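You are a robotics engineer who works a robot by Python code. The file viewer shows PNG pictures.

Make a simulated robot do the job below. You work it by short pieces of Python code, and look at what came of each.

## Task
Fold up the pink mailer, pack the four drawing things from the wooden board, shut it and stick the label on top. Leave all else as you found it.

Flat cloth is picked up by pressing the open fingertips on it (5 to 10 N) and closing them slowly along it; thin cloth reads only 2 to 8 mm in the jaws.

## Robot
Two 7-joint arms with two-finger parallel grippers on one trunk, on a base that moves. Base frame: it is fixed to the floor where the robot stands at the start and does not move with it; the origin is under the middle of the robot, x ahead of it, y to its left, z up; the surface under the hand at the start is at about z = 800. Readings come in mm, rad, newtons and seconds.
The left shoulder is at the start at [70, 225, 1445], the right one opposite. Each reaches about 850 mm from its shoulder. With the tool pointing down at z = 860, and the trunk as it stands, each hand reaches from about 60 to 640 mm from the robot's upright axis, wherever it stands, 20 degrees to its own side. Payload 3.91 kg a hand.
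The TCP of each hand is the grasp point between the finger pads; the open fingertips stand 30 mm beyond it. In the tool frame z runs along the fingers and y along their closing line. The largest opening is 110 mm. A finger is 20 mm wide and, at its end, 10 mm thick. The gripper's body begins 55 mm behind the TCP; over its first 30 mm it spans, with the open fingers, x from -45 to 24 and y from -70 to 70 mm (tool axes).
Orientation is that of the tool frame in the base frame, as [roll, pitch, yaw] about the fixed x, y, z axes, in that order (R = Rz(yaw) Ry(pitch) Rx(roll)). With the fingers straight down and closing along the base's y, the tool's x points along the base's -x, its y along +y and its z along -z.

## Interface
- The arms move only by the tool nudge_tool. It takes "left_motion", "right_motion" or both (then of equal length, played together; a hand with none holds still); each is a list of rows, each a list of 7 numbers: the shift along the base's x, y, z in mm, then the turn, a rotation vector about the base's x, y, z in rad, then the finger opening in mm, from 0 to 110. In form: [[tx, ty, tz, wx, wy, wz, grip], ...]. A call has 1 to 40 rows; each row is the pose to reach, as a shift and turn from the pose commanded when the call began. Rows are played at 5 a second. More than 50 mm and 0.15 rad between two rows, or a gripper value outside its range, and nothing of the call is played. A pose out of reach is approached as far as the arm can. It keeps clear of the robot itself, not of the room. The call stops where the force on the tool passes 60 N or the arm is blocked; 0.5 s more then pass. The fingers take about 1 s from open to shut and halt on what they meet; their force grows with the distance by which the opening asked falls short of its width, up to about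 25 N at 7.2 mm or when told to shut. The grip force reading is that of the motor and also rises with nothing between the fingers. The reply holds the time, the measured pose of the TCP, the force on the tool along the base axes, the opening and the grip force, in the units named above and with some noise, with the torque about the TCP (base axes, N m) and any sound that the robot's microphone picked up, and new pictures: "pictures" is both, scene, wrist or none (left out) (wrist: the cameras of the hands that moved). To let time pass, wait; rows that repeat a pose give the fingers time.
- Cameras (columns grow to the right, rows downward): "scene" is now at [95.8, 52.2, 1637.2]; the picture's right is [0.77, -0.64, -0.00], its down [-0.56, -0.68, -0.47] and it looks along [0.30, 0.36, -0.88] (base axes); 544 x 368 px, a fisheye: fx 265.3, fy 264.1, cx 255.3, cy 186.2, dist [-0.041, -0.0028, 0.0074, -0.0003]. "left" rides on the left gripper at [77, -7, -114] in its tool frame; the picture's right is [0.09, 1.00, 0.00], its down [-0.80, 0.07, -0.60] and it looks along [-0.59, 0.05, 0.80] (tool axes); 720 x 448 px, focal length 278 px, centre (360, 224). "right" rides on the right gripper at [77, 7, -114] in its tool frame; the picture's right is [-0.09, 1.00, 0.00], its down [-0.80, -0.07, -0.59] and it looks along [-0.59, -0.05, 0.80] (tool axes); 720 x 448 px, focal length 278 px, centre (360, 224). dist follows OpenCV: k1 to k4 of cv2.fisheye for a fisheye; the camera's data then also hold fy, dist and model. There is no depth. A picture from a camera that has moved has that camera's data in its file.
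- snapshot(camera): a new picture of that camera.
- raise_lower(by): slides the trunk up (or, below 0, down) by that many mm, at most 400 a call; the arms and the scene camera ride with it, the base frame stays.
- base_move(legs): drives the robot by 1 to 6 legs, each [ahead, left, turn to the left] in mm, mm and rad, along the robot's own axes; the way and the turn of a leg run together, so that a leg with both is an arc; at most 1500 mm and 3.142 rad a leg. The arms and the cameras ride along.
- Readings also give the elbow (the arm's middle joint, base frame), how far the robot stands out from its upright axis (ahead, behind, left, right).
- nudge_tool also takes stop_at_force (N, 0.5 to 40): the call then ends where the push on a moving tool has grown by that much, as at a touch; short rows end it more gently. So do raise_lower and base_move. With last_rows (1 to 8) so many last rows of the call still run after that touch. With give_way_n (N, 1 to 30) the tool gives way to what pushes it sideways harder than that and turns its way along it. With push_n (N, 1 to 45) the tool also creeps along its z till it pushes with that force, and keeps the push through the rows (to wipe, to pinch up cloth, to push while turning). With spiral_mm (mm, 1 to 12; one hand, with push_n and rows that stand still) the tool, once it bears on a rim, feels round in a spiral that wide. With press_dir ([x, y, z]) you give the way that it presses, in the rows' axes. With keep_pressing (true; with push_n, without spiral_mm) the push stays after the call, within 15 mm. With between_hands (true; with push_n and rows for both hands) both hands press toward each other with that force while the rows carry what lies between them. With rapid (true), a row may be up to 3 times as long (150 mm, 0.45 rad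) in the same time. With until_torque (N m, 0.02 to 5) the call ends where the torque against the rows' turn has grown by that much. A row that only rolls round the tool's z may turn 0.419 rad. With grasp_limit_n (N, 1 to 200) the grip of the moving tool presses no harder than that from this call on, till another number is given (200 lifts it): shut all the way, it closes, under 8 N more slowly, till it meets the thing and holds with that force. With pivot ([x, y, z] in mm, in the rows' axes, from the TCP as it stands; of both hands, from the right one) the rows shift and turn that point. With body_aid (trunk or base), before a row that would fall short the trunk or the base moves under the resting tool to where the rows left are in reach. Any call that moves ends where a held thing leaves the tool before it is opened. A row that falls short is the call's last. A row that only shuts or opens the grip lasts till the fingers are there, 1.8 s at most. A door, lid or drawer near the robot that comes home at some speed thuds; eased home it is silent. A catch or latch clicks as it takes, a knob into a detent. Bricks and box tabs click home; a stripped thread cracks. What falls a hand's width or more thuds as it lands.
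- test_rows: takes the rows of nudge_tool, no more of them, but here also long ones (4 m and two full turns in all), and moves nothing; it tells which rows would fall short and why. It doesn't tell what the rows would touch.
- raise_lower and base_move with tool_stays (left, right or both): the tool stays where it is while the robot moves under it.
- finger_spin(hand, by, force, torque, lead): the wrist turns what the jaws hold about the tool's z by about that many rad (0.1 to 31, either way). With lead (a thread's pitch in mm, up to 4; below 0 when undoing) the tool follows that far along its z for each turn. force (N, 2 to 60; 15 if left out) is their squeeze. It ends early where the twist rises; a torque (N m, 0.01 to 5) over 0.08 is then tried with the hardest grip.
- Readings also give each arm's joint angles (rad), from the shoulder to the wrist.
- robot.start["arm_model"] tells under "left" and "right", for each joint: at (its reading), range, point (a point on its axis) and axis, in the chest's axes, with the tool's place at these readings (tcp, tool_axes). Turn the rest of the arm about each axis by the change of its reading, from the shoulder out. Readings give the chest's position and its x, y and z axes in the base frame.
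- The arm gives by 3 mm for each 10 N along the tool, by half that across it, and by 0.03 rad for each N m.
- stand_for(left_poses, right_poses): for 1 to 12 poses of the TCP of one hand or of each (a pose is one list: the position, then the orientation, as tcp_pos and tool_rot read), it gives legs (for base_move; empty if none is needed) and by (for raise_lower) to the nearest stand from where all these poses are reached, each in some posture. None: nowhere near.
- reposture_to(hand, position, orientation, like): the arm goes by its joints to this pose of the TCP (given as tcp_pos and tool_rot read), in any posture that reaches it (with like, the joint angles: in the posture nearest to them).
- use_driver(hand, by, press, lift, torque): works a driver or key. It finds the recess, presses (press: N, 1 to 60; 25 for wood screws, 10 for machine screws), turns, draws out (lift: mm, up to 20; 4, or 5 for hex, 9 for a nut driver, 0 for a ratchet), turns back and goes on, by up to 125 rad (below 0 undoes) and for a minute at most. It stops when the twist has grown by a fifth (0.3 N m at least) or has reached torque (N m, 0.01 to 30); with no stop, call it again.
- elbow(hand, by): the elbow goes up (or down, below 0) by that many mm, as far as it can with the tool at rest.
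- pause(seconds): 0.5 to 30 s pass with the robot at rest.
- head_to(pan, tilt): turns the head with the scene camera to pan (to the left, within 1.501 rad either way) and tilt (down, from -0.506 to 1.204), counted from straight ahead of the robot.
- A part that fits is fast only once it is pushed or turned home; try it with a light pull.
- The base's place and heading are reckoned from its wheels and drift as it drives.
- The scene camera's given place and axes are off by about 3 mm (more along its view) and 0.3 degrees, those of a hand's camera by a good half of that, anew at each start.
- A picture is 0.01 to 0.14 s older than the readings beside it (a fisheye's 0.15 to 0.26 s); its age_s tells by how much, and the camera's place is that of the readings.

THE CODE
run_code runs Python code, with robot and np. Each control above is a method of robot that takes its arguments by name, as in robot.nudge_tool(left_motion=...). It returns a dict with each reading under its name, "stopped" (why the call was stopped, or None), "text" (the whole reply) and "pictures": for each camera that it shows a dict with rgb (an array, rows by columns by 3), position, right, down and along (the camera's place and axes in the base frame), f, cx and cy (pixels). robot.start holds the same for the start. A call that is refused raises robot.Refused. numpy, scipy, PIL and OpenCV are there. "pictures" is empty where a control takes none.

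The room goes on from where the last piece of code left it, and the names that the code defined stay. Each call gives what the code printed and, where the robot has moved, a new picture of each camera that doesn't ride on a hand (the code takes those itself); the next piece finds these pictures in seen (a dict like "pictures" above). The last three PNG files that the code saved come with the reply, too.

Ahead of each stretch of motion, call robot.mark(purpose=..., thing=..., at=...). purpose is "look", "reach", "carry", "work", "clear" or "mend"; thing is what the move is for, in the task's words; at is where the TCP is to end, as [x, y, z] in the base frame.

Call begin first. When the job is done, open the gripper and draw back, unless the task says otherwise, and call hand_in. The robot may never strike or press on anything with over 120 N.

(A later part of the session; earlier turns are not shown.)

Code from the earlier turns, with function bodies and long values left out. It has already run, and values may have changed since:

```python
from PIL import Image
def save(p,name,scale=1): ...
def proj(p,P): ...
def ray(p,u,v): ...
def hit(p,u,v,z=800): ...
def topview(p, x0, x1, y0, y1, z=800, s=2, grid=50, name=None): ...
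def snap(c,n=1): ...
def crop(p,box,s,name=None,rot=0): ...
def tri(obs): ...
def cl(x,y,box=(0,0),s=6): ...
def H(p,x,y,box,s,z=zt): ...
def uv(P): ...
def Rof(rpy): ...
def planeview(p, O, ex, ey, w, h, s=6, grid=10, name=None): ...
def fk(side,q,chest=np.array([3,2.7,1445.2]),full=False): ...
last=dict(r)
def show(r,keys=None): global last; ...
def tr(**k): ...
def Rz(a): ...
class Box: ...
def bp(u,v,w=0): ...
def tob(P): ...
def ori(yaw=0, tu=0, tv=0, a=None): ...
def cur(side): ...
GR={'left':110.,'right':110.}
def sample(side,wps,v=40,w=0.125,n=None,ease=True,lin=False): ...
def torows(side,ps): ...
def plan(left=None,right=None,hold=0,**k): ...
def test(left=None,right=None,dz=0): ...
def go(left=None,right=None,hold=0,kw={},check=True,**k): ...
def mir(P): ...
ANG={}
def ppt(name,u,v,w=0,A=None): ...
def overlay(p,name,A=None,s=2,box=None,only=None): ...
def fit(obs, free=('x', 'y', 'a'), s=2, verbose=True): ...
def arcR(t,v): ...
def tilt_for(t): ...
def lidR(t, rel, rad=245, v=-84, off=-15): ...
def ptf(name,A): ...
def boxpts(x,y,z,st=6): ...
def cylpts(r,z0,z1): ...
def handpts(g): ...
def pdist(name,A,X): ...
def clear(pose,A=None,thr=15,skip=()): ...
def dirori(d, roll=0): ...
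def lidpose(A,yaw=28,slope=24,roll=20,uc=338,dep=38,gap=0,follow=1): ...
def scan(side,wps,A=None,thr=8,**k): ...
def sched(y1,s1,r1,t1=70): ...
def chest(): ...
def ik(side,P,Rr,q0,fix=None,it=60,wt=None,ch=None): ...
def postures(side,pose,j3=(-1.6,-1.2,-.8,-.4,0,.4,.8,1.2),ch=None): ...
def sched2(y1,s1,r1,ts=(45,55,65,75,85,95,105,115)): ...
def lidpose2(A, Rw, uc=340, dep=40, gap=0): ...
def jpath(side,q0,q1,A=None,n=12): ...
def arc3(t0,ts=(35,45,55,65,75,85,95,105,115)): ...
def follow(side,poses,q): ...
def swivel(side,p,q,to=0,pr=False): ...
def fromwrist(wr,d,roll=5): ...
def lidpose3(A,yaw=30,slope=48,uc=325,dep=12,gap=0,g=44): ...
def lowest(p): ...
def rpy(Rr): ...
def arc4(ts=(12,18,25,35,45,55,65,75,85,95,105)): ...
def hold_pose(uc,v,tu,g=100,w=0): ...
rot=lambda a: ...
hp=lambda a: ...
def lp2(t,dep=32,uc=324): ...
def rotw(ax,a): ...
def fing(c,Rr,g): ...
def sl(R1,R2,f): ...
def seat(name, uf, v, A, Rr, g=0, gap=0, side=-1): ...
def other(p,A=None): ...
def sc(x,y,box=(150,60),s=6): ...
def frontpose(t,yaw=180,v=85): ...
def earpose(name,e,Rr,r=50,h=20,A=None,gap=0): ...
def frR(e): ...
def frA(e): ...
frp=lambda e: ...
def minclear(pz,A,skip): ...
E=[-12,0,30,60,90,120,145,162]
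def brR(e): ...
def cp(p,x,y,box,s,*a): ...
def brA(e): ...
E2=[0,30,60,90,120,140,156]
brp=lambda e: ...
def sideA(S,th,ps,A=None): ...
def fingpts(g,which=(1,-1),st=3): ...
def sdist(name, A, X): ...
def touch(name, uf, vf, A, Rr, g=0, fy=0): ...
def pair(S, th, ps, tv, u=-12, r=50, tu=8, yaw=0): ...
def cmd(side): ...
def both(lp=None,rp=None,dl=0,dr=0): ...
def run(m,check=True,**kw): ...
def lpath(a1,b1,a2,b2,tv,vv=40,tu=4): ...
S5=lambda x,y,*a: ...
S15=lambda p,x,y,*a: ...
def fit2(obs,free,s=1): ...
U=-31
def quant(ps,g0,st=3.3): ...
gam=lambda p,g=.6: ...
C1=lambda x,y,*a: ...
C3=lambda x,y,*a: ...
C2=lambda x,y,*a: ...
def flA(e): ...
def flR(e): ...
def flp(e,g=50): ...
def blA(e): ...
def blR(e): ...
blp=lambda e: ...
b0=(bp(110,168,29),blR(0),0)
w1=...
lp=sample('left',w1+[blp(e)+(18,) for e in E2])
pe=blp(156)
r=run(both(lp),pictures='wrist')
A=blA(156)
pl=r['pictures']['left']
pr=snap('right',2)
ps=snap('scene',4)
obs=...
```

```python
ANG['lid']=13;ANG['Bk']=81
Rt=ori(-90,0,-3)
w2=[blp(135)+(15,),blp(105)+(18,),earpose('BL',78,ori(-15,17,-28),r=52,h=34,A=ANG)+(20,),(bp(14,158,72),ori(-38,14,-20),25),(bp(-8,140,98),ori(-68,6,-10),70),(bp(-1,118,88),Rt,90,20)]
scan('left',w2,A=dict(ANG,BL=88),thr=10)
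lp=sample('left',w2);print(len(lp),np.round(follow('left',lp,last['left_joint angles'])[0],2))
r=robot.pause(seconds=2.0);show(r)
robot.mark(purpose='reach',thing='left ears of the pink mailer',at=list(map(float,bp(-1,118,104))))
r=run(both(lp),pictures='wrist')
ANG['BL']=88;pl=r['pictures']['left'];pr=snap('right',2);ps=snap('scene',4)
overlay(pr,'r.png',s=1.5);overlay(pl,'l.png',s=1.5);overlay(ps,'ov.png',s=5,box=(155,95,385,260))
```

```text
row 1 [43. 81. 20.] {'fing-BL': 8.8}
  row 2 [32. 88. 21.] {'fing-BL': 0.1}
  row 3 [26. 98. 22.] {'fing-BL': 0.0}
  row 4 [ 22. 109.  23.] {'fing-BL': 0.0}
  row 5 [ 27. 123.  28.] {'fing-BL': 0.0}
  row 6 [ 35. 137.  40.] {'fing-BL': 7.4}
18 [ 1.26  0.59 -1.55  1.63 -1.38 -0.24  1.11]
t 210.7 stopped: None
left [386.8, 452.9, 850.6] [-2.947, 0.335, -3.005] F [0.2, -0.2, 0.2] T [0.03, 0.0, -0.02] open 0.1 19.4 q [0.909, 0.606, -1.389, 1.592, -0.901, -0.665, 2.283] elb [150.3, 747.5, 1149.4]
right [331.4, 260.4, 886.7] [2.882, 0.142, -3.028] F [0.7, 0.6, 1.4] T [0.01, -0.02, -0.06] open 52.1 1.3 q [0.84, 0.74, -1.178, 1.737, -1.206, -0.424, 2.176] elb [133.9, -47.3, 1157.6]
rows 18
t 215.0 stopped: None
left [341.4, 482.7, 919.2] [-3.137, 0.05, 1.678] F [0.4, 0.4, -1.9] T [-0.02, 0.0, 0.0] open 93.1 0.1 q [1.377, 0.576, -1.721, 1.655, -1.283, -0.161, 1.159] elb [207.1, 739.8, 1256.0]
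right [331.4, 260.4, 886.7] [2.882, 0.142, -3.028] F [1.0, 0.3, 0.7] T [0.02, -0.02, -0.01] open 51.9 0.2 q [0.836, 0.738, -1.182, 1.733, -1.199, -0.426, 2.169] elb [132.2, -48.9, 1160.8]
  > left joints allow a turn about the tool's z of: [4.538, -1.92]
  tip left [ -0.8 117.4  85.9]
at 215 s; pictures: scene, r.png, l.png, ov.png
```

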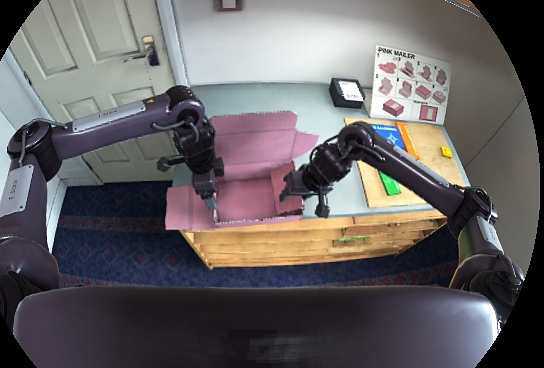

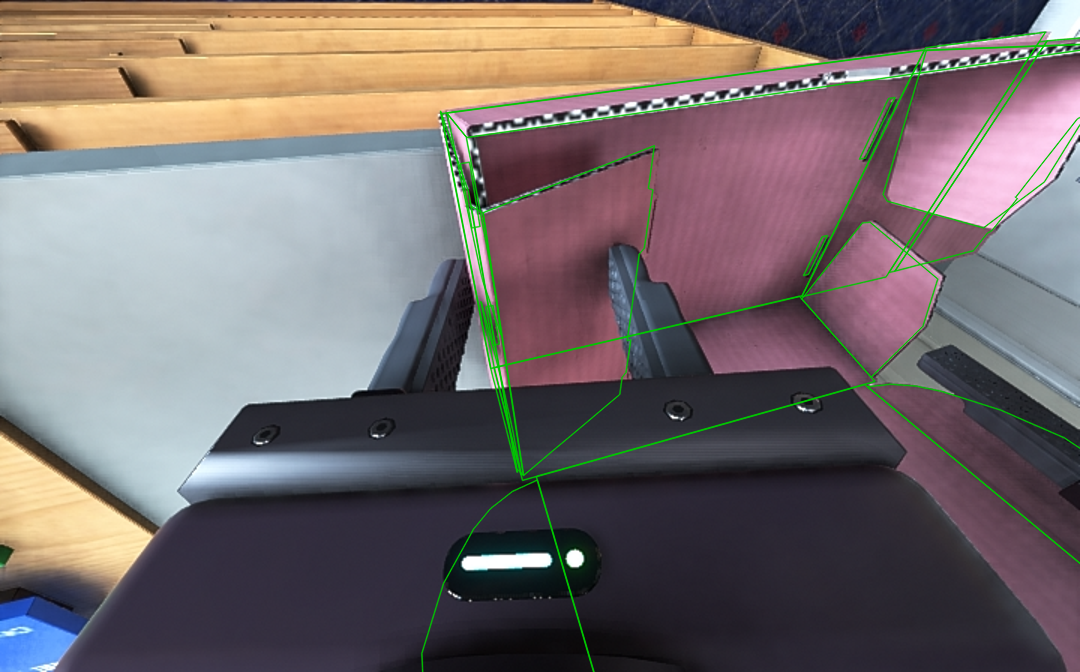

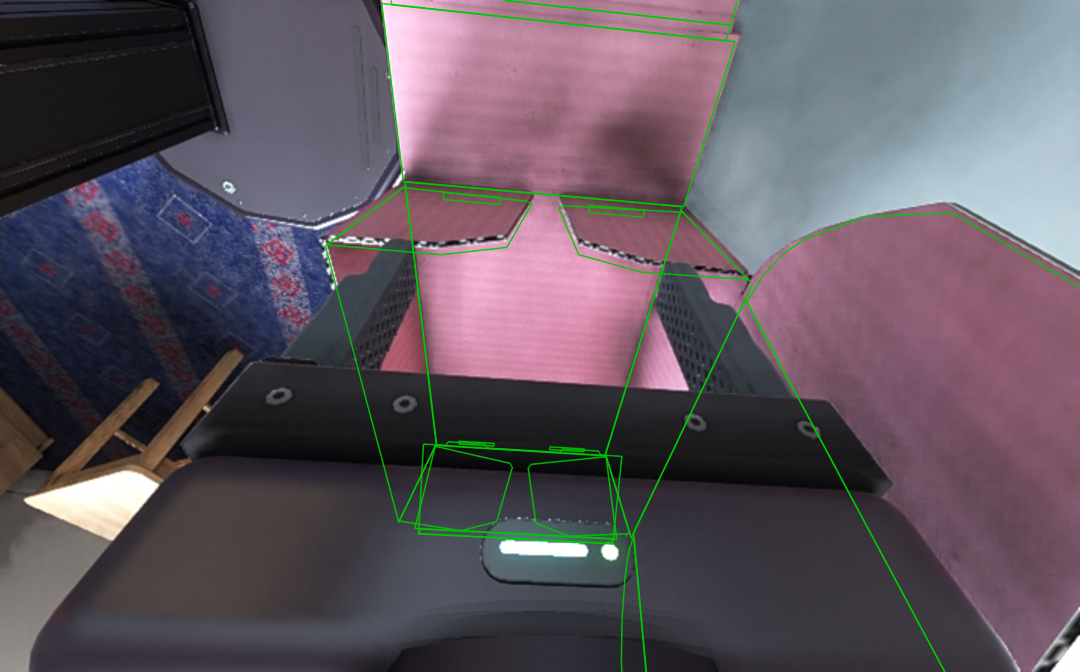

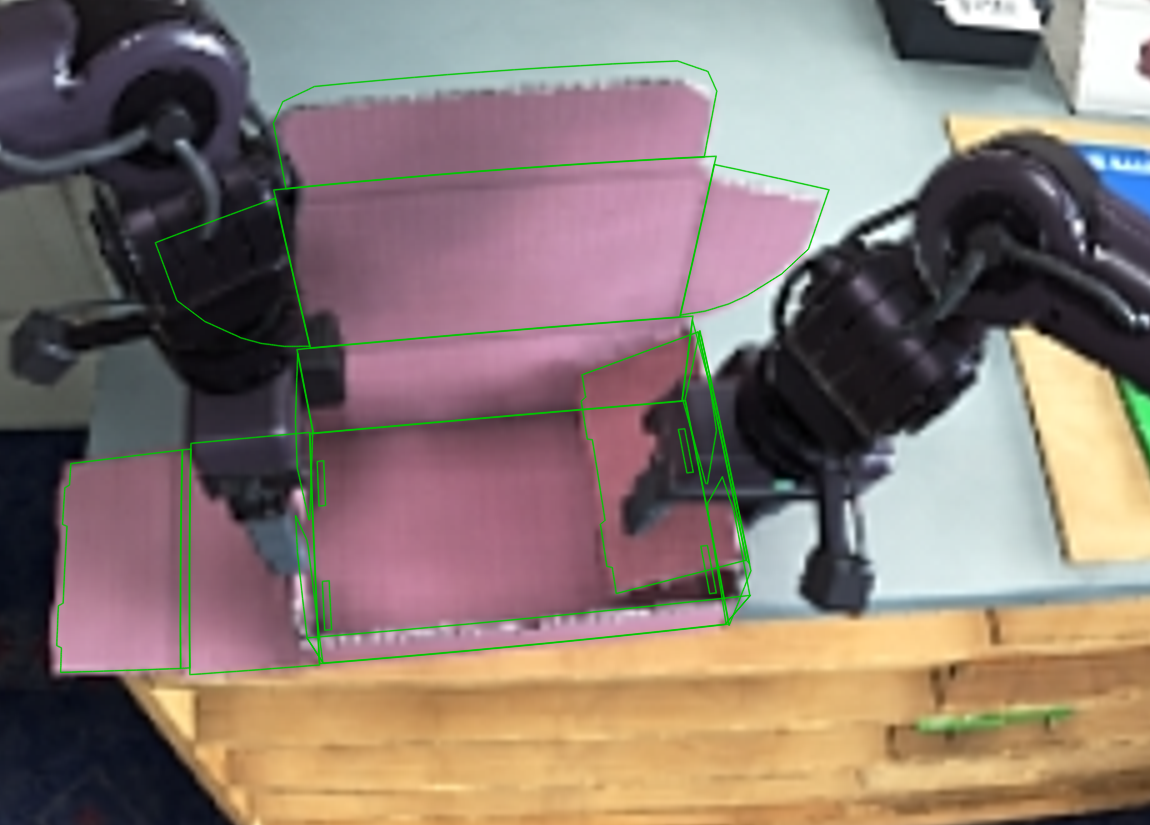

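```python
pl=snap('left',4);pr=snap('right',4)
obs=[S15(pl,507,237,'FL',-132.6,187,-1.5),S15(pl,327,241,'FL',-147,116,-1.5),S15(pl,580,243,'BL',132.6,187,-1.5),S15(pl,748,277,'BL',147,116,-1.5),S15(pl,531,198,'FL',-83.6,187,-3),S15(pl,559,199,'BL',83.6,187,-3),S15(pl,738,35,'OL',77.2,193),S15(pl,405,181,'base',-77,117.5),S15(pl,684,206,'base',77,117.5),
S15(pr,992,230,'FL',-132.6,187,0),S15(pr,886,200,'FL',-83.6,187,0),S15(pr,943,277,'BL',132.6,187,0),S15(pr,872,221,'BL',83.6,187,0),S15(pr,932,318,'BL',145.5,163,0),S15(pr,441,113,'base',-77,-117.5,-1.5),S15(pr,470,129,'F',-150,-115.3,-1.5)]
fit2(obs,('x','y','a','F','Bk','FL','BL'))
for n,su in (('FL',-1),('BL',1)): print(n,[tob(ppt(n,su*145.8,115.3+s_,-1.5)).round(1) for s_ in (25,38,47)])
print(tob(cur('left')[0]))
overlay(pl,'l.png',s=4,box=(200,100,520,230),only=['FL','BL','base'])
```

```text
{'x': 355.2, 'y': 365.1, 'a': 6.3, 'F': 79.0, 'Bk': 81.8, 'FL': 86.1, 'BL': 86.1} err mm [1.8 1.4 0.7 2.1 0.9 1.5 1.8 0.5 0.3 2.2 2.  0.8 0.4 3.9 0.4 0.9]
FL [array([-65.1, 118.5,  73. ]), array([-52.4, 119.4,  75.4]), array([-43.6, 120. ,  77.1])]
BL [array([ 61.7, 118.5,  72.3]), array([ 48.8, 119.4,  74.2]), array([ 39.9, 120. ,  75.5])]
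[ -0.92428285 116.89469029  85.93780818]
at 215 s; pictures: l.png
```

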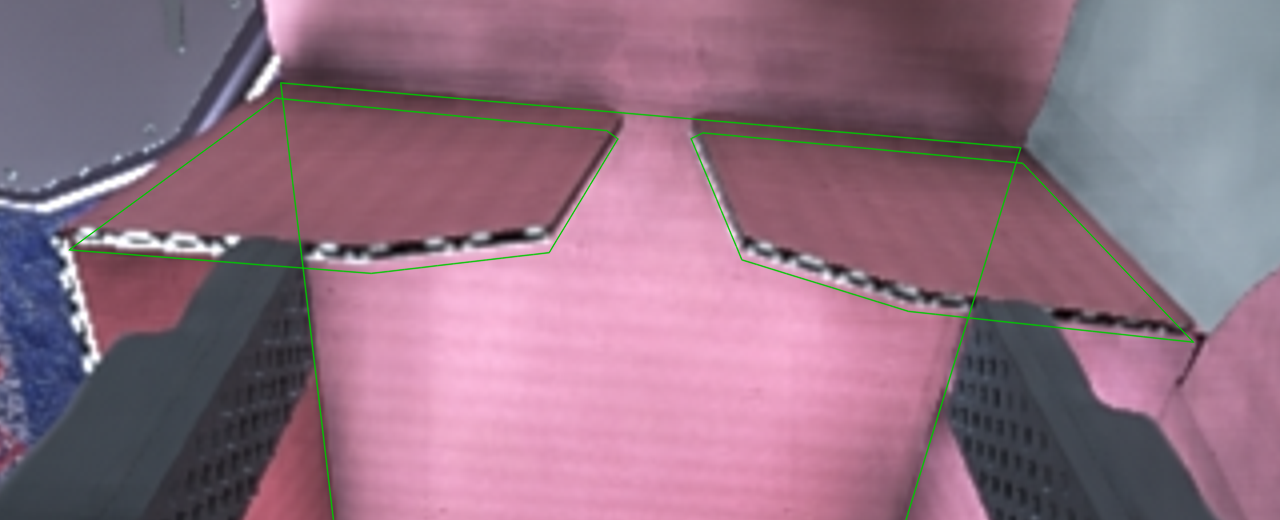

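```python
robot.mark(purpose='work',thing='left ears of the pink mailer',at=list(map(float,bp(-1,120,96))))
GR['left']=90
r=go([(bp(-1.5,120.5,79),Rt,90,5),(bp(-1.5,120.5,69),Rt,90,2.5)],kw=dict(stop_at_force=4),ease=False)
t=tob(cur('left')[0])
if last['stopped'] and t[2]>72:
    w0=t[2]
    lp=[(bp(-1.5,120.5,w0-2),Rt,90)]+[(bp(-1.5+k/7,120.5-k*.3,w0-2-k*8/7),Rt,90-3.7*min(k+.6,7)) for k in range(1,8)]
    lp+=[lp[-1]]*2
    r=run(both(lp),pictures='wrist')
A=dict(ANG,F=90,Bk=90);pl=snap('left',2);pr=snap('right',2);ps=snap('scene',4)
overlay(pr,'r.png',A=A,s=1.5);overlay(pl,'l.png',A=A,s=1.5);overlay(ps,'ov.png',A=A,s=5,box=(155,95,385,260))
```

```text
rows 6
t 216.7 stopped: stopped in row 6 (left hand): the force on the tool changed by as much as was asked; the commanded pose now lies on the row's line, as far along as the tool got
left [339.3, 487.1, 907.9] [3.141, 0.051, 1.678] F [0.7, 1.1, 0.4] T [0.0, -0.01, 0.02] open 90.2 0.1 q [1.356, 0.583, -1.73, 1.648, -1.257, -0.183, 1.141] elb [202.5, 742.7, 1248.6]
right [331.3, 259.9, 886.4] [2.884, 0.141, -3.026] F [-0.5, -1.9, 1.8] T [0.04, -0.01, 0.02] open 51.8 0.7 q [0.836, 0.738, -1.182, 1.731, -1.199, -0.424, 2.169] elb [132.2, -48.9, 1160.8]
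  > left joints allow a turn about the tool's z of: [4.538, -1.92]
  > stopped in row 6 (left hand): the force on the tool changed by as much as was asked; the commanded pose now lies on the row's line, as far along as the tool got
  tip left [ -2.4 121.5  74.6]
rows 10
t 219.1 stopped: None
left [341.7, 483.6, 904.0] [3.139, 0.056, 1.681] F [-5.5, 0.7, 13.5] T [0.04, -0.17, 0.02] open 66.0 0.0 q [1.346, 0.572, -1.73, 1.623, -1.243, -0.183, 1.129] elb [200.7, 738.5, 1249.1]
right [330.8, 259.8, 886.9] [2.883, 0.143, -3.027] F [0.6, 0.3, 1.7] T [0.0, -0.06, -0.05] open 51.8 1.0 q [0.838, 0.737, -1.182, 1.726, -1.197, -0.424, 2.168] elb [132.8, -46.1, 1158.0]
  > left joints allow a turn about the tool's z of: [4.538, -1.92]
  tip left [ -0.3 117.6  70.7]
at 219 s; pictures: scene, r.png, l.png, ov.png
```

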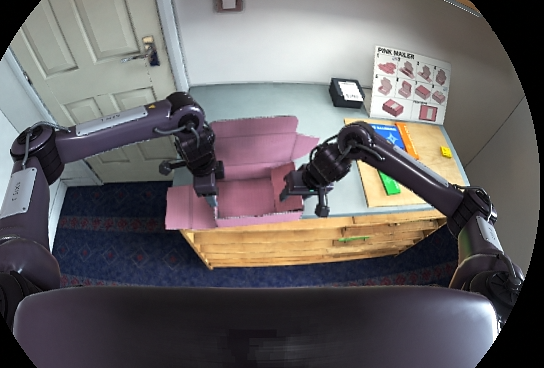

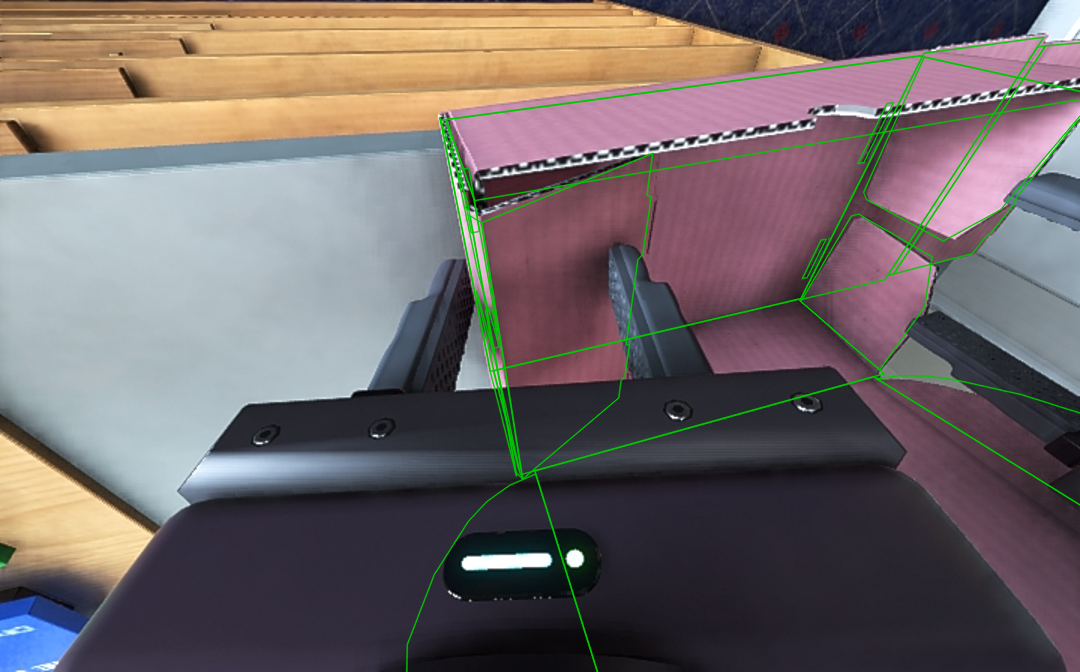

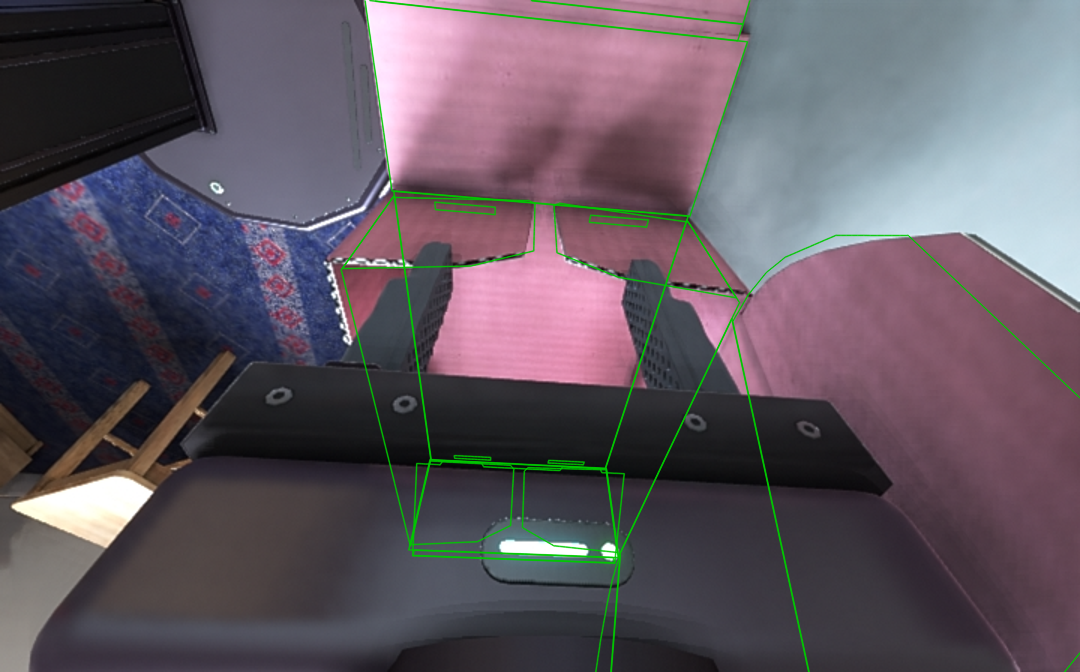

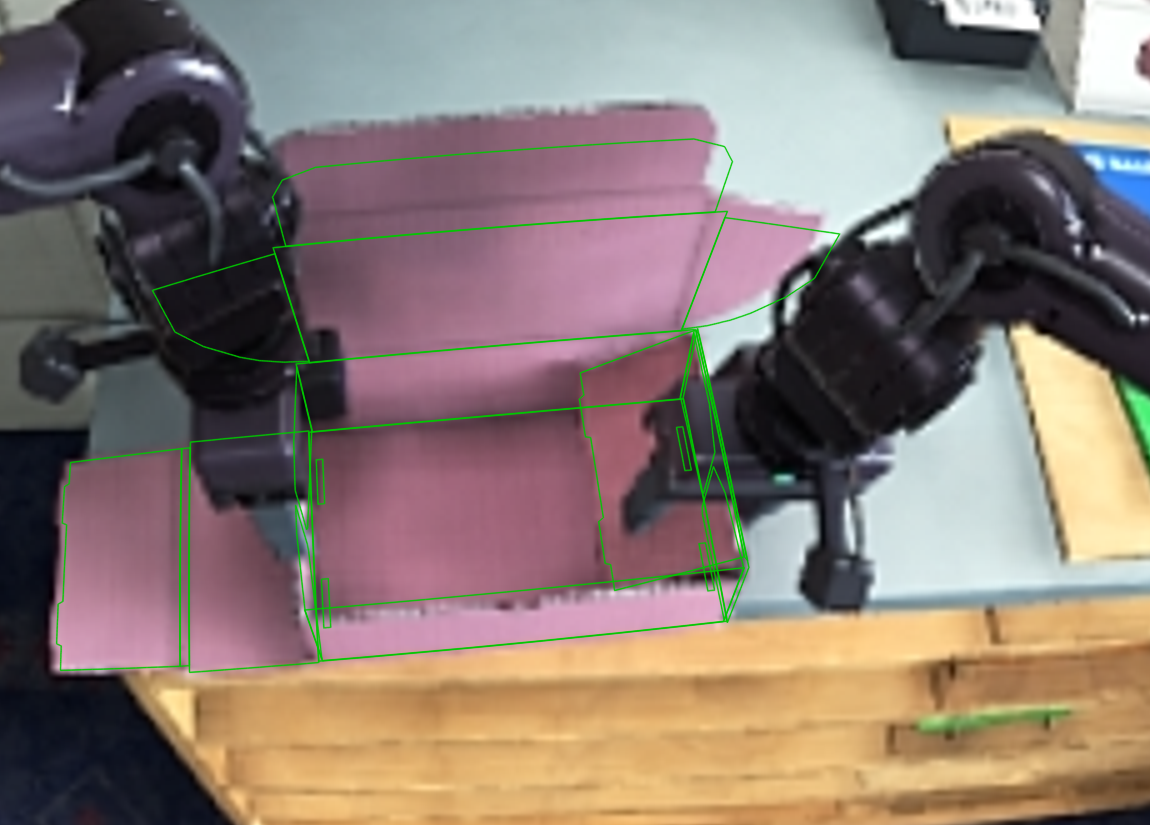

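```python
ANG.update(F=88,Bk=88,lid=11,FL=87,BL=87)
robot.mark(purpose='work',thing='right inner wall of the pink mailer',at=list(map(float,bp(-30,-115,52))))
GR['right']=52
for ps_,tv in ((127,10),(140,5),(153,2)):
    x=pair('R',90,ps_,tv,u=U+1,r=51,tu=8)
    rp=quant(sample('right',[x],n=3,ease=False),GR['right'])
    r=run(both(None,rp))
    if np.linalg.norm(last['right_contact_force'])>9 or last['right_grasp_force']>12: break
A=sideA('R',90,ps_);pr=snap('right',3);ps=snap('scene',4)
overlay(pr,'r.png',A=A,s=1.5);gam(pr,.55).crop((270,50,470,200)).resize((1200,900),Image.BICUBIC).save('c3.png')
```

```text
rows 3
t 220.8 stopped: None
left [341.8, 482.7, 903.4] [3.135, 0.059, 1.684] F [-3.1, 0.6, 10.2] T [0.02, -0.08, -0.02] open 62.6 0.0 q [1.344, 0.574, -1.73, 1.625, -1.239, -0.188, 1.133] elb [200.7, 738.5, 1249.1]
right [333.1, 260.9, 880.1] [2.965, 0.141, -3.043] F [-1.6, -0.4, 1.7] T [0.07, 0.03, 0.0] open 49.0 1.1 q [0.86, 0.684, -1.213, 1.698, -1.248, -0.51, 2.236] elb [144.6, -32.8, 1156.2]
  > right joints allow a turn about the tool's z of: [0.873, -5.76]
  tip right [-29.3 -95.9  47.6]
rows 3
t 222.0 stopped: None
left [341.9, 482.8, 903.3] [3.135, 0.062, 1.684] F [-3.2, -0.3, 10.9] T [-0.05, -0.1, 0.01] open 62.8 0.1 q [1.342, 0.574, -1.728, 1.625, -1.237, -0.188, 1.133] elb [200.7, 738.5, 1249.1]
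right [333.1, 260.0, 874.8] [3.05, 0.139, -3.038] F [0.5, 3.2, 1.4] T [0.15, 0.01, 0.0] open 45.4 0.8 q [0.885, 0.63, -1.246, 1.663, -1.307, -0.579, 2.29] elb [152.3, -17.2, 1152.0]
  > right joints allow a turn about the tool's z of: [0.698, -5.76]
  tip right [-29.5 -99.3  41.9]
rows 3
t 222.9 stopped: None
left [342.0, 482.8, 903.3] [3.135, 0.062, 1.684] F [-2.9, -0.8, 10.2] T [0.02, -0.06, 0.01] open 62.6 0.1 q [1.344, 0.574, -1.728, 1.627, -1.239, -0.188, 1.134] elb [203.2, 739.0, 1247.1]
right [333.5, 257.5, 867.8] [3.109, 0.138, -3.03] F [-1.1, 1.6, 0.2] T [0.06, 0.03, -0.01] open 33.8 0.3 q [0.92, 0.604, -1.309, 1.641, -1.318, -0.607, 2.323] elb [163.1, -10.9, 1154.8]
  > right joints allow a turn about the tool's z of: [0.698, -5.76]
  tip right [ -29.4 -103.6   34.8]
at 223 s; pictures: scene, r.png, c3.png
```

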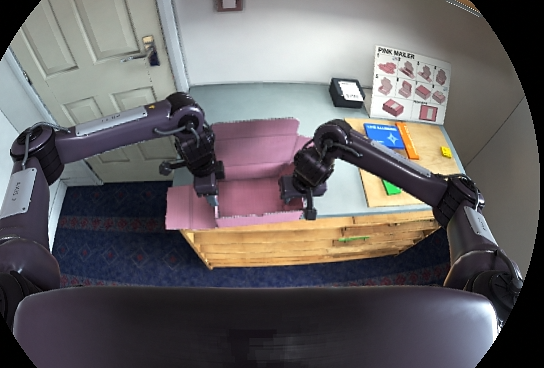

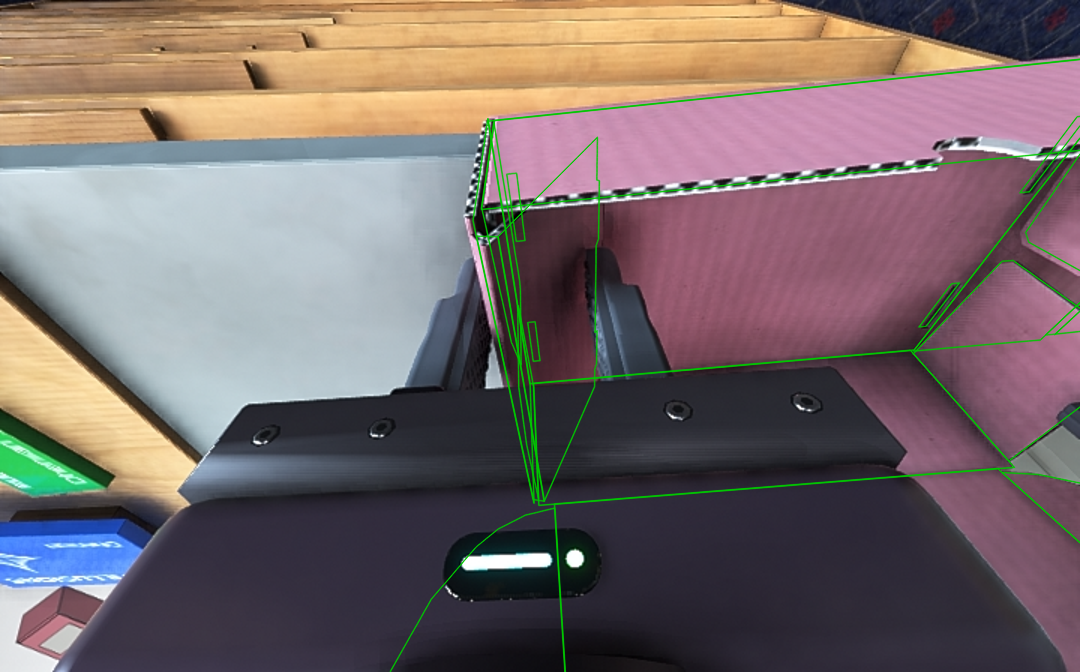

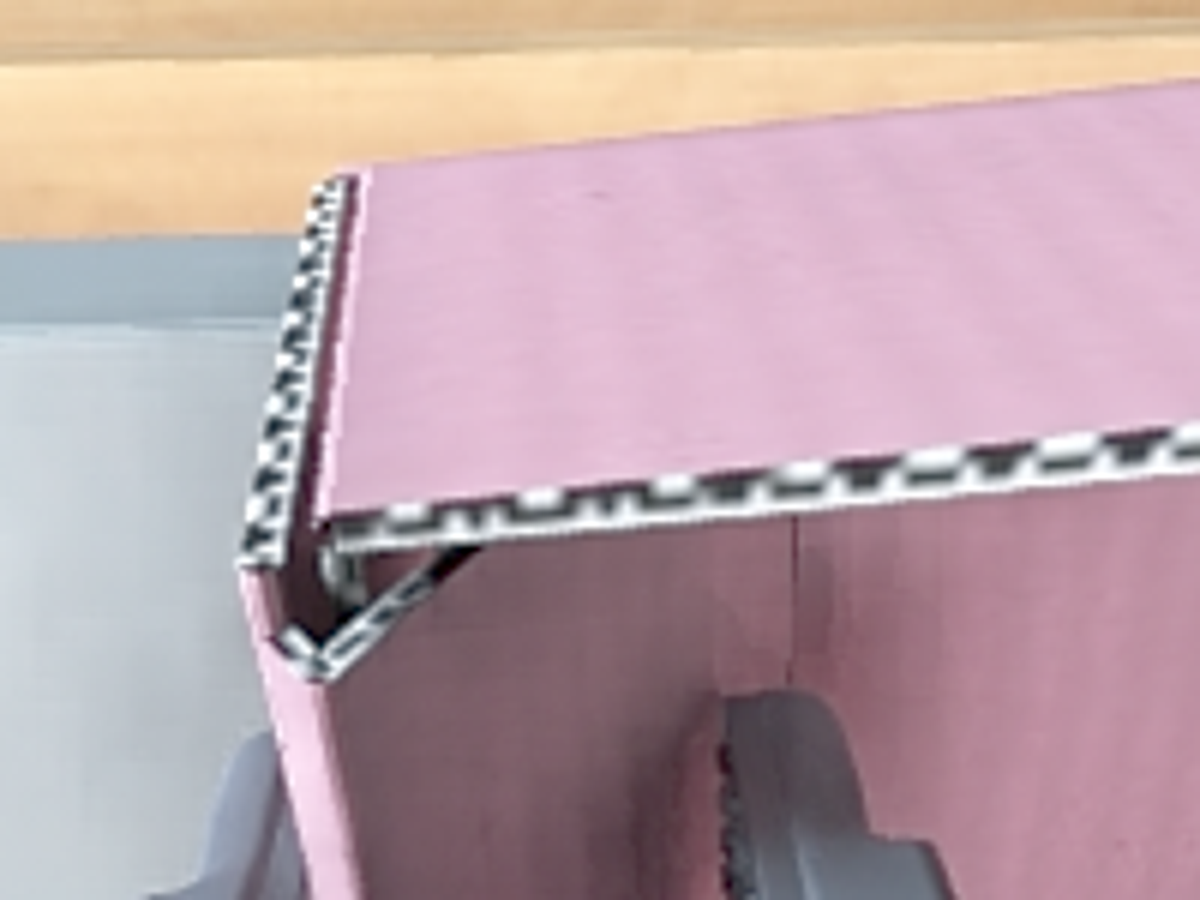

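```python
x=pair('R',90,166,0,u=U+1,r=52,tu=8);print(tob(x[0]),x[2])
Rv=x[1]
rp=[(bp(-29.5,-106.5,31),Rv,28),(bp(-29.5,-109,28),Rv,23),(bp(-29.5,-111.5,26),Rv,18),(bp(-29.5,-113.5,25),Rv,13),(bp(-29.5,-115,24.5),Rv,8),(bp(-29.5,-115,24),Rv,3)]
rp+=[rp[-1]]*3
r=run(both(None,rp),pictures='wrist')
A=sideA('R',90,180);pr=snap('right',3);ps=snap('scene',4)
overlay(pr,'r.png',A=A,s=1.5);gam(pr,.55).crop((270,50,470,200)).resize((1200,900),Image.BICUBIC).save('c3.png');overlay(snap('left',3),'l.png',A=A,s=1.5)
```

```text
[ -30.         -108.53030887   27.42394158] 23.84765625
rows 9
t 225.3 stopped: None
left [341.7, 484.8, 902.9] [3.135, 0.062, 1.685] F [-2.2, 0.5, 10.5] T [0.07, -0.05, 0.01] open 62.9 0.2 q [1.342, 0.574, -1.73, 1.627, -1.237, -0.19, 1.133] elb [202.0, 739.3, 1248.0]
right [334.1, 247.7, 855.6] [-3.138, 0.136, -3.032] F [1.7, 1.8, 0.7] T [0.0, -0.04, 0.03] open 8.6 19.7 q [0.932, 0.602, -1.356, 1.611, -1.295, -0.62, 2.316] elb [163.2, -9.0, 1160.3]
  > right joints allow a turn about the tool's z of: [0.873, -5.76]
  tip right [ -29.9 -114.5   22.6]
at 225 s; pictures: scene, r.png, c3.png, l.png
```

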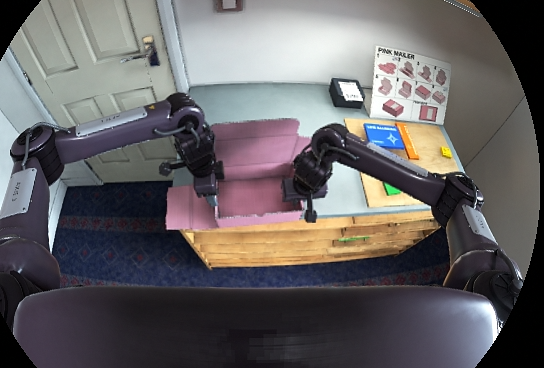

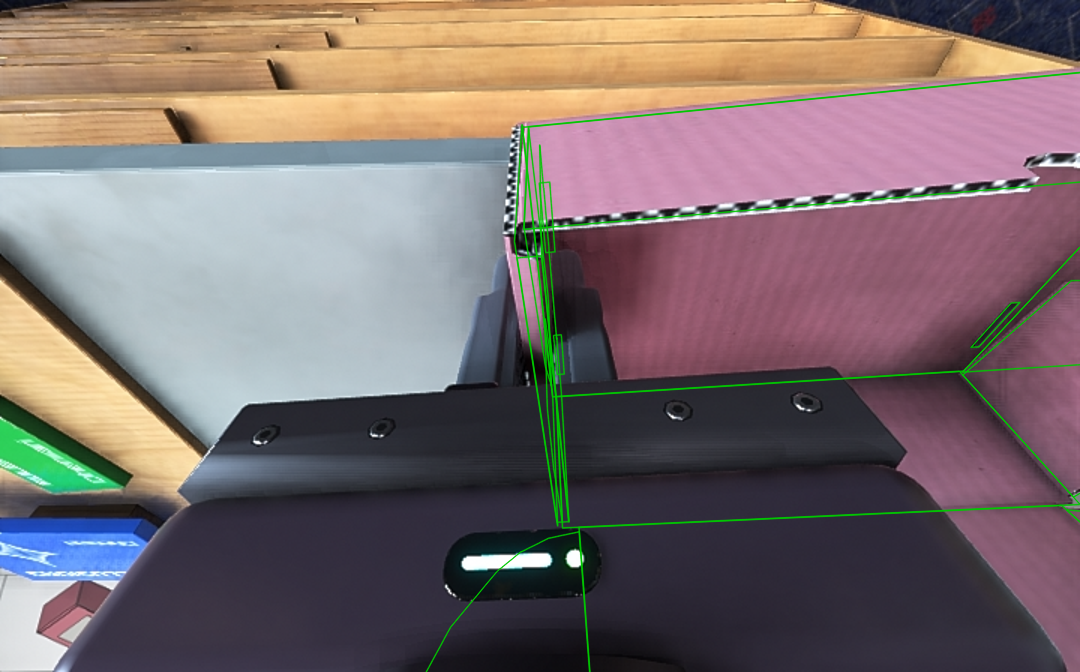

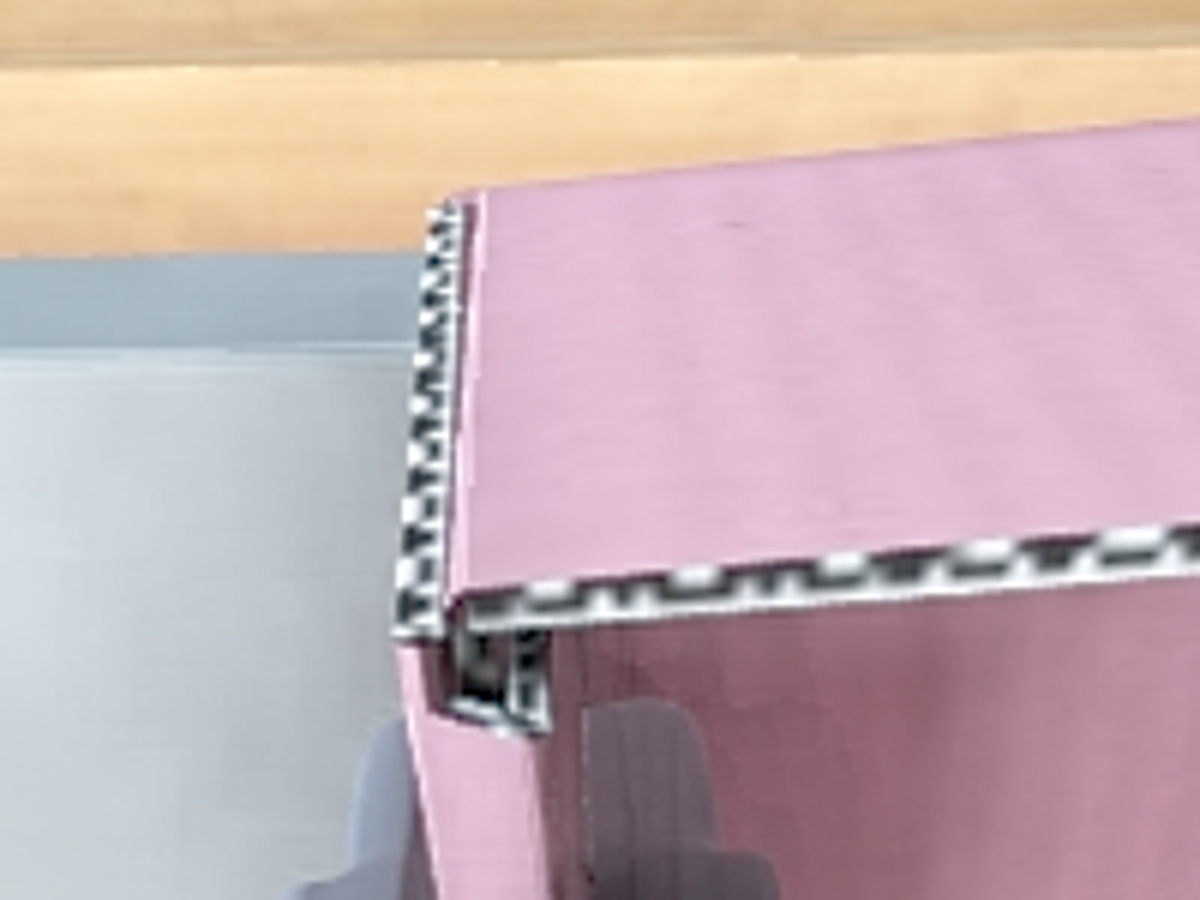

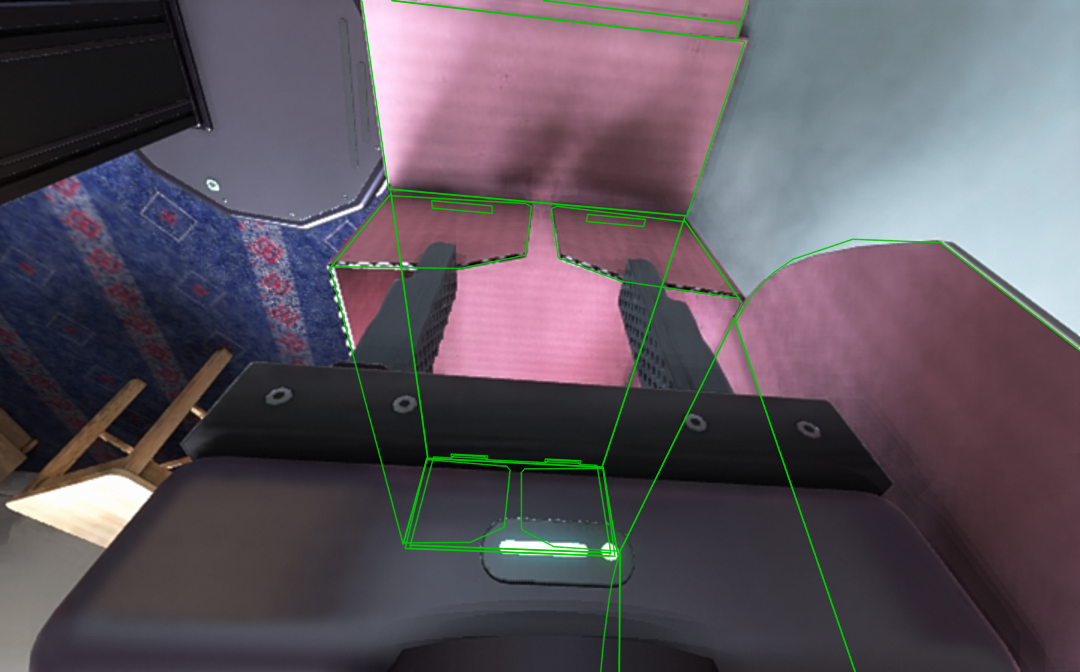

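```python
PR,RR=cur('right')
rp=[(PR+[0,0,-k*2.],RR,0) for k in range(1,7)];rp+=[rp[-1]]*2
r=run(both(None,rp),pictures='wrist');print(r['text'])
pr=snap('right',3);gam(pr,.55).crop((270,50,470,200)).resize((1200,900),Image.BICUBIC).save('c3.png')
```

```text
rows 8
t 227.0 stopped: None
left [341.7, 484.9, 902.8] [3.135, 0.062, 1.685] F [0.4, 0.1, 10.6] T [0.04, -0.03, 0.02] open 62.6 0.1 q [1.34, 0.571, -1.73, 1.616, -1.234, -0.187, 1.127] elb [204.7, 740.6, 1250.1]
right [335.3, 248.7, 852.4] [-3.141, 0.144, -3.033] F [-1.4, 0.2, 22.5] T [-0.05, 0.0, 0.04] open 8.8 20.1 q [0.927, 0.6, -1.356, 1.599, -1.278, -0.625, 2.299] elb [162.3, -8.1, 1159.1]
  > right joints allow a turn about the tool's z of: [0.873, -5.76]
  tip right [ -28.4 -113.5   19.4]
time: 227.0
left_tcp_pos: [341.7, 484.9, 902.8]
left_tool_rot: [3.135, 0.062, 1.685]
left_contact_force: [0.4, 0.1, 10.6]
left_mean force: [0.18, -0.02, 10.44]
left_ft_torque: [0.04, -0.03, 0.02]
left_opening: 62.6
left_grasp_force: 0.1
left_joint angles: [1.34, 0.571, -1.73, 1.616, -1.234, -0.187, 1.127]
left_elbow: [204.7, 740.6, 1250.1]
right_tcp_pos: [335.3, 248.7, 852.4]
right_tool_rot: [-3.141, 0.144, -3.033]
right_contact_force: [-1.4, 0.2, 22.5]
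right_mean force: [-1.99, -0.23, 22.82]
right_ft_torque: [-0.05, 0.0, 0.04]
right_opening: 8.8
right_grasp_force: 20.1
right_joint angles: [0.927, 0.6, -1.356, 1.599, -1.278, -0.625, 2.299]
right_elbow: [162.3, -8.1, 1159.1]
right joints allow a turn about the tool's z of: [0.873, -5.76]
trunk travel left (down, up): [-804.0, 136.0]
robot x, y, heading: [-120.8, 367.8, 0.01]
stands out: [528.0, 265.0, 442.0, 451.0]
chest position: [-118.3, 364.7, 1309.0]
chest axes: [[1.0, 0.0076, -0.0009], [-0.0076, 1.0, -0.0001], [0.0009, 0.0002, 1.0]]
head pan, tilt: [-0.002, 1.051]
at 227 s; pictures: scene, c3.png
```

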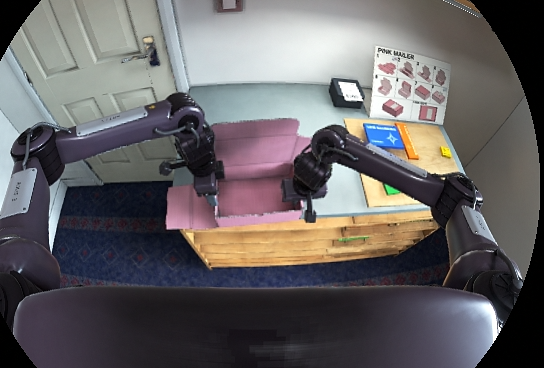

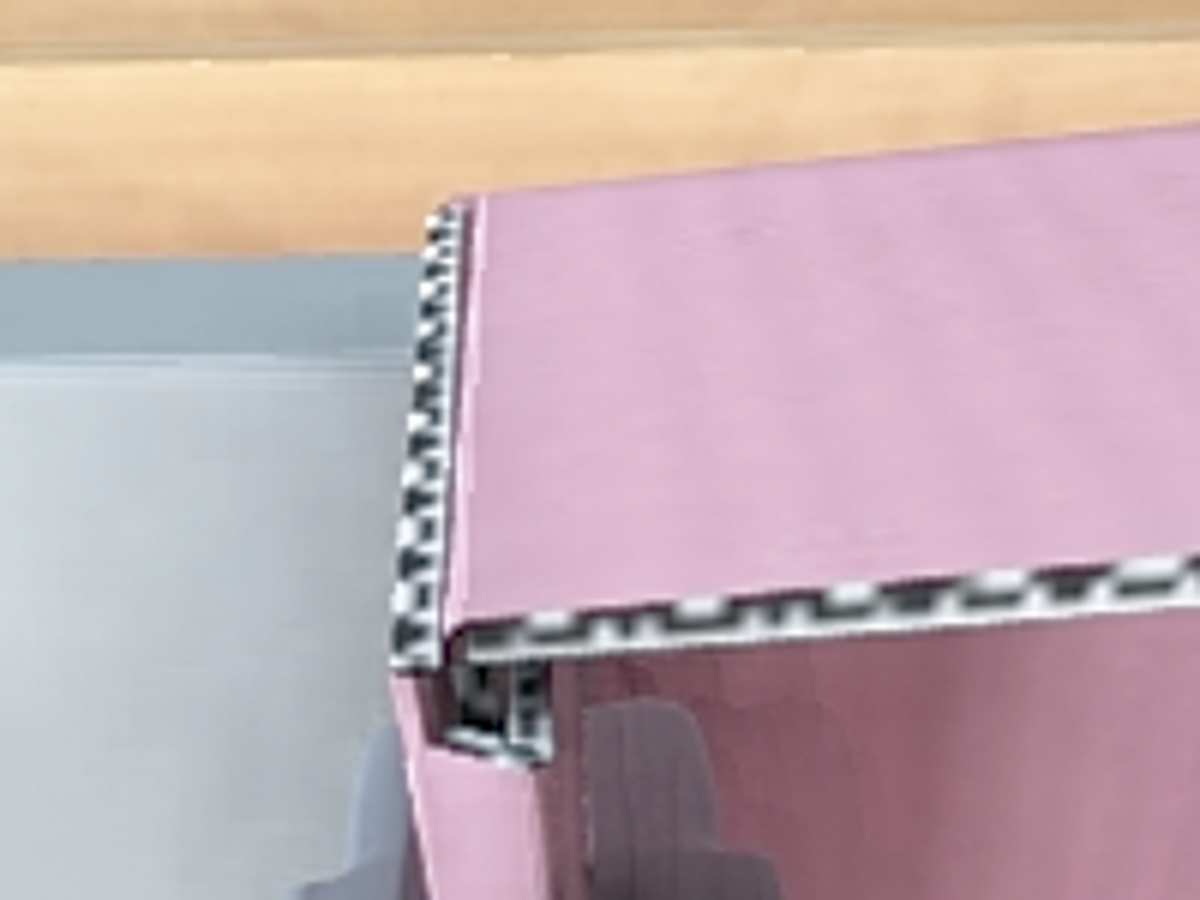

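```python
Rp=ori(0,25,0);PL,RL=cur('left')
def palm(P,Rr): return tob(P-85*Rr[:,2]+24*Rr[:,0])
rp=[(bp(-28,-113.5,20),Rv,12),(bp(-28,-111,21),Rv,20),(bp(-24,-108.5,22),ori(0,10,0),26),(bp(-8,-108,22),ori(0,14,0),26),(bp(12,-108,21),ori(0,19,0),26),(bp(30,-108.5,20),ori(0,23,0),26),(bp(38,-109.5,19),Rp,20),(bp(38,-112,18),Rp,13),(bp(38,-114,17.5),Rp,5)]
rp+=[rp[-1]]*2
print(palm(*rp[-1][:2]),clear(rp[-1],sideA('R',90,180),14))
lp=[(cmd('left')[0]+[0,0,-2.5],RL,GR['left'])]
robot.mark(purpose='work',thing='right inner wall of the pink mailer',at=list(map(float,bp(38,-114,8)-30*Rp[:,2])))
r=run(both(lp,rp),pictures='wrist')
ANG.update(OR=90,SR=70,IR=110)
pr=snap('right',3);overlay(pr,'r.png',s=1.5);overlay(snap('left',2),'l.png',s=1.5)
```

```text
[ -19.67393914 -114.           84.39332362] {'fing-base': 13.3, 'fing-FR': 13.0, 'fing-BR': 0.0, 'fing-OR': 0.0, 'fing-SR': 0.0, 'fing-IR': 0.0, 'body-OR': 8.9, 'body-SR': 6.4, 'body-IR': 8.9}
rows 11
t 229.4 stopped: None
left [342.1, 484.7, 902.4] [3.134, 0.064, 1.686] F [-0.4, 0.1, 14.4] T [0.01, -0.02, -0.03] open 62.5 0.1 q [1.34, 0.574, -1.728, 1.623, -1.234, -0.19, 1.131] elb [204.9, 739.9, 1247.7]
right [392.1, 253.9, 845.6] [3.14, 0.429, -3.029] F [-2.3, 2.2, -0.1] T [-0.04, 0.09, 0.27] open 8.9 13.4 q [0.92, 0.656, -1.45, 1.618, -0.838, -0.764, 2.046] elb [152.3, -24.6, 1158.6]
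  > left joints allow a turn about the tool's z of: [4.538, -1.92]
  > right joints allow a turn about the tool's z of: [3.316, -5.76]
  tip left [  0.4 118.4  69.2]
  tip right [  36.8 -114.5   15. ]
at 230 s; pictures: scene, r.png, l.png
```

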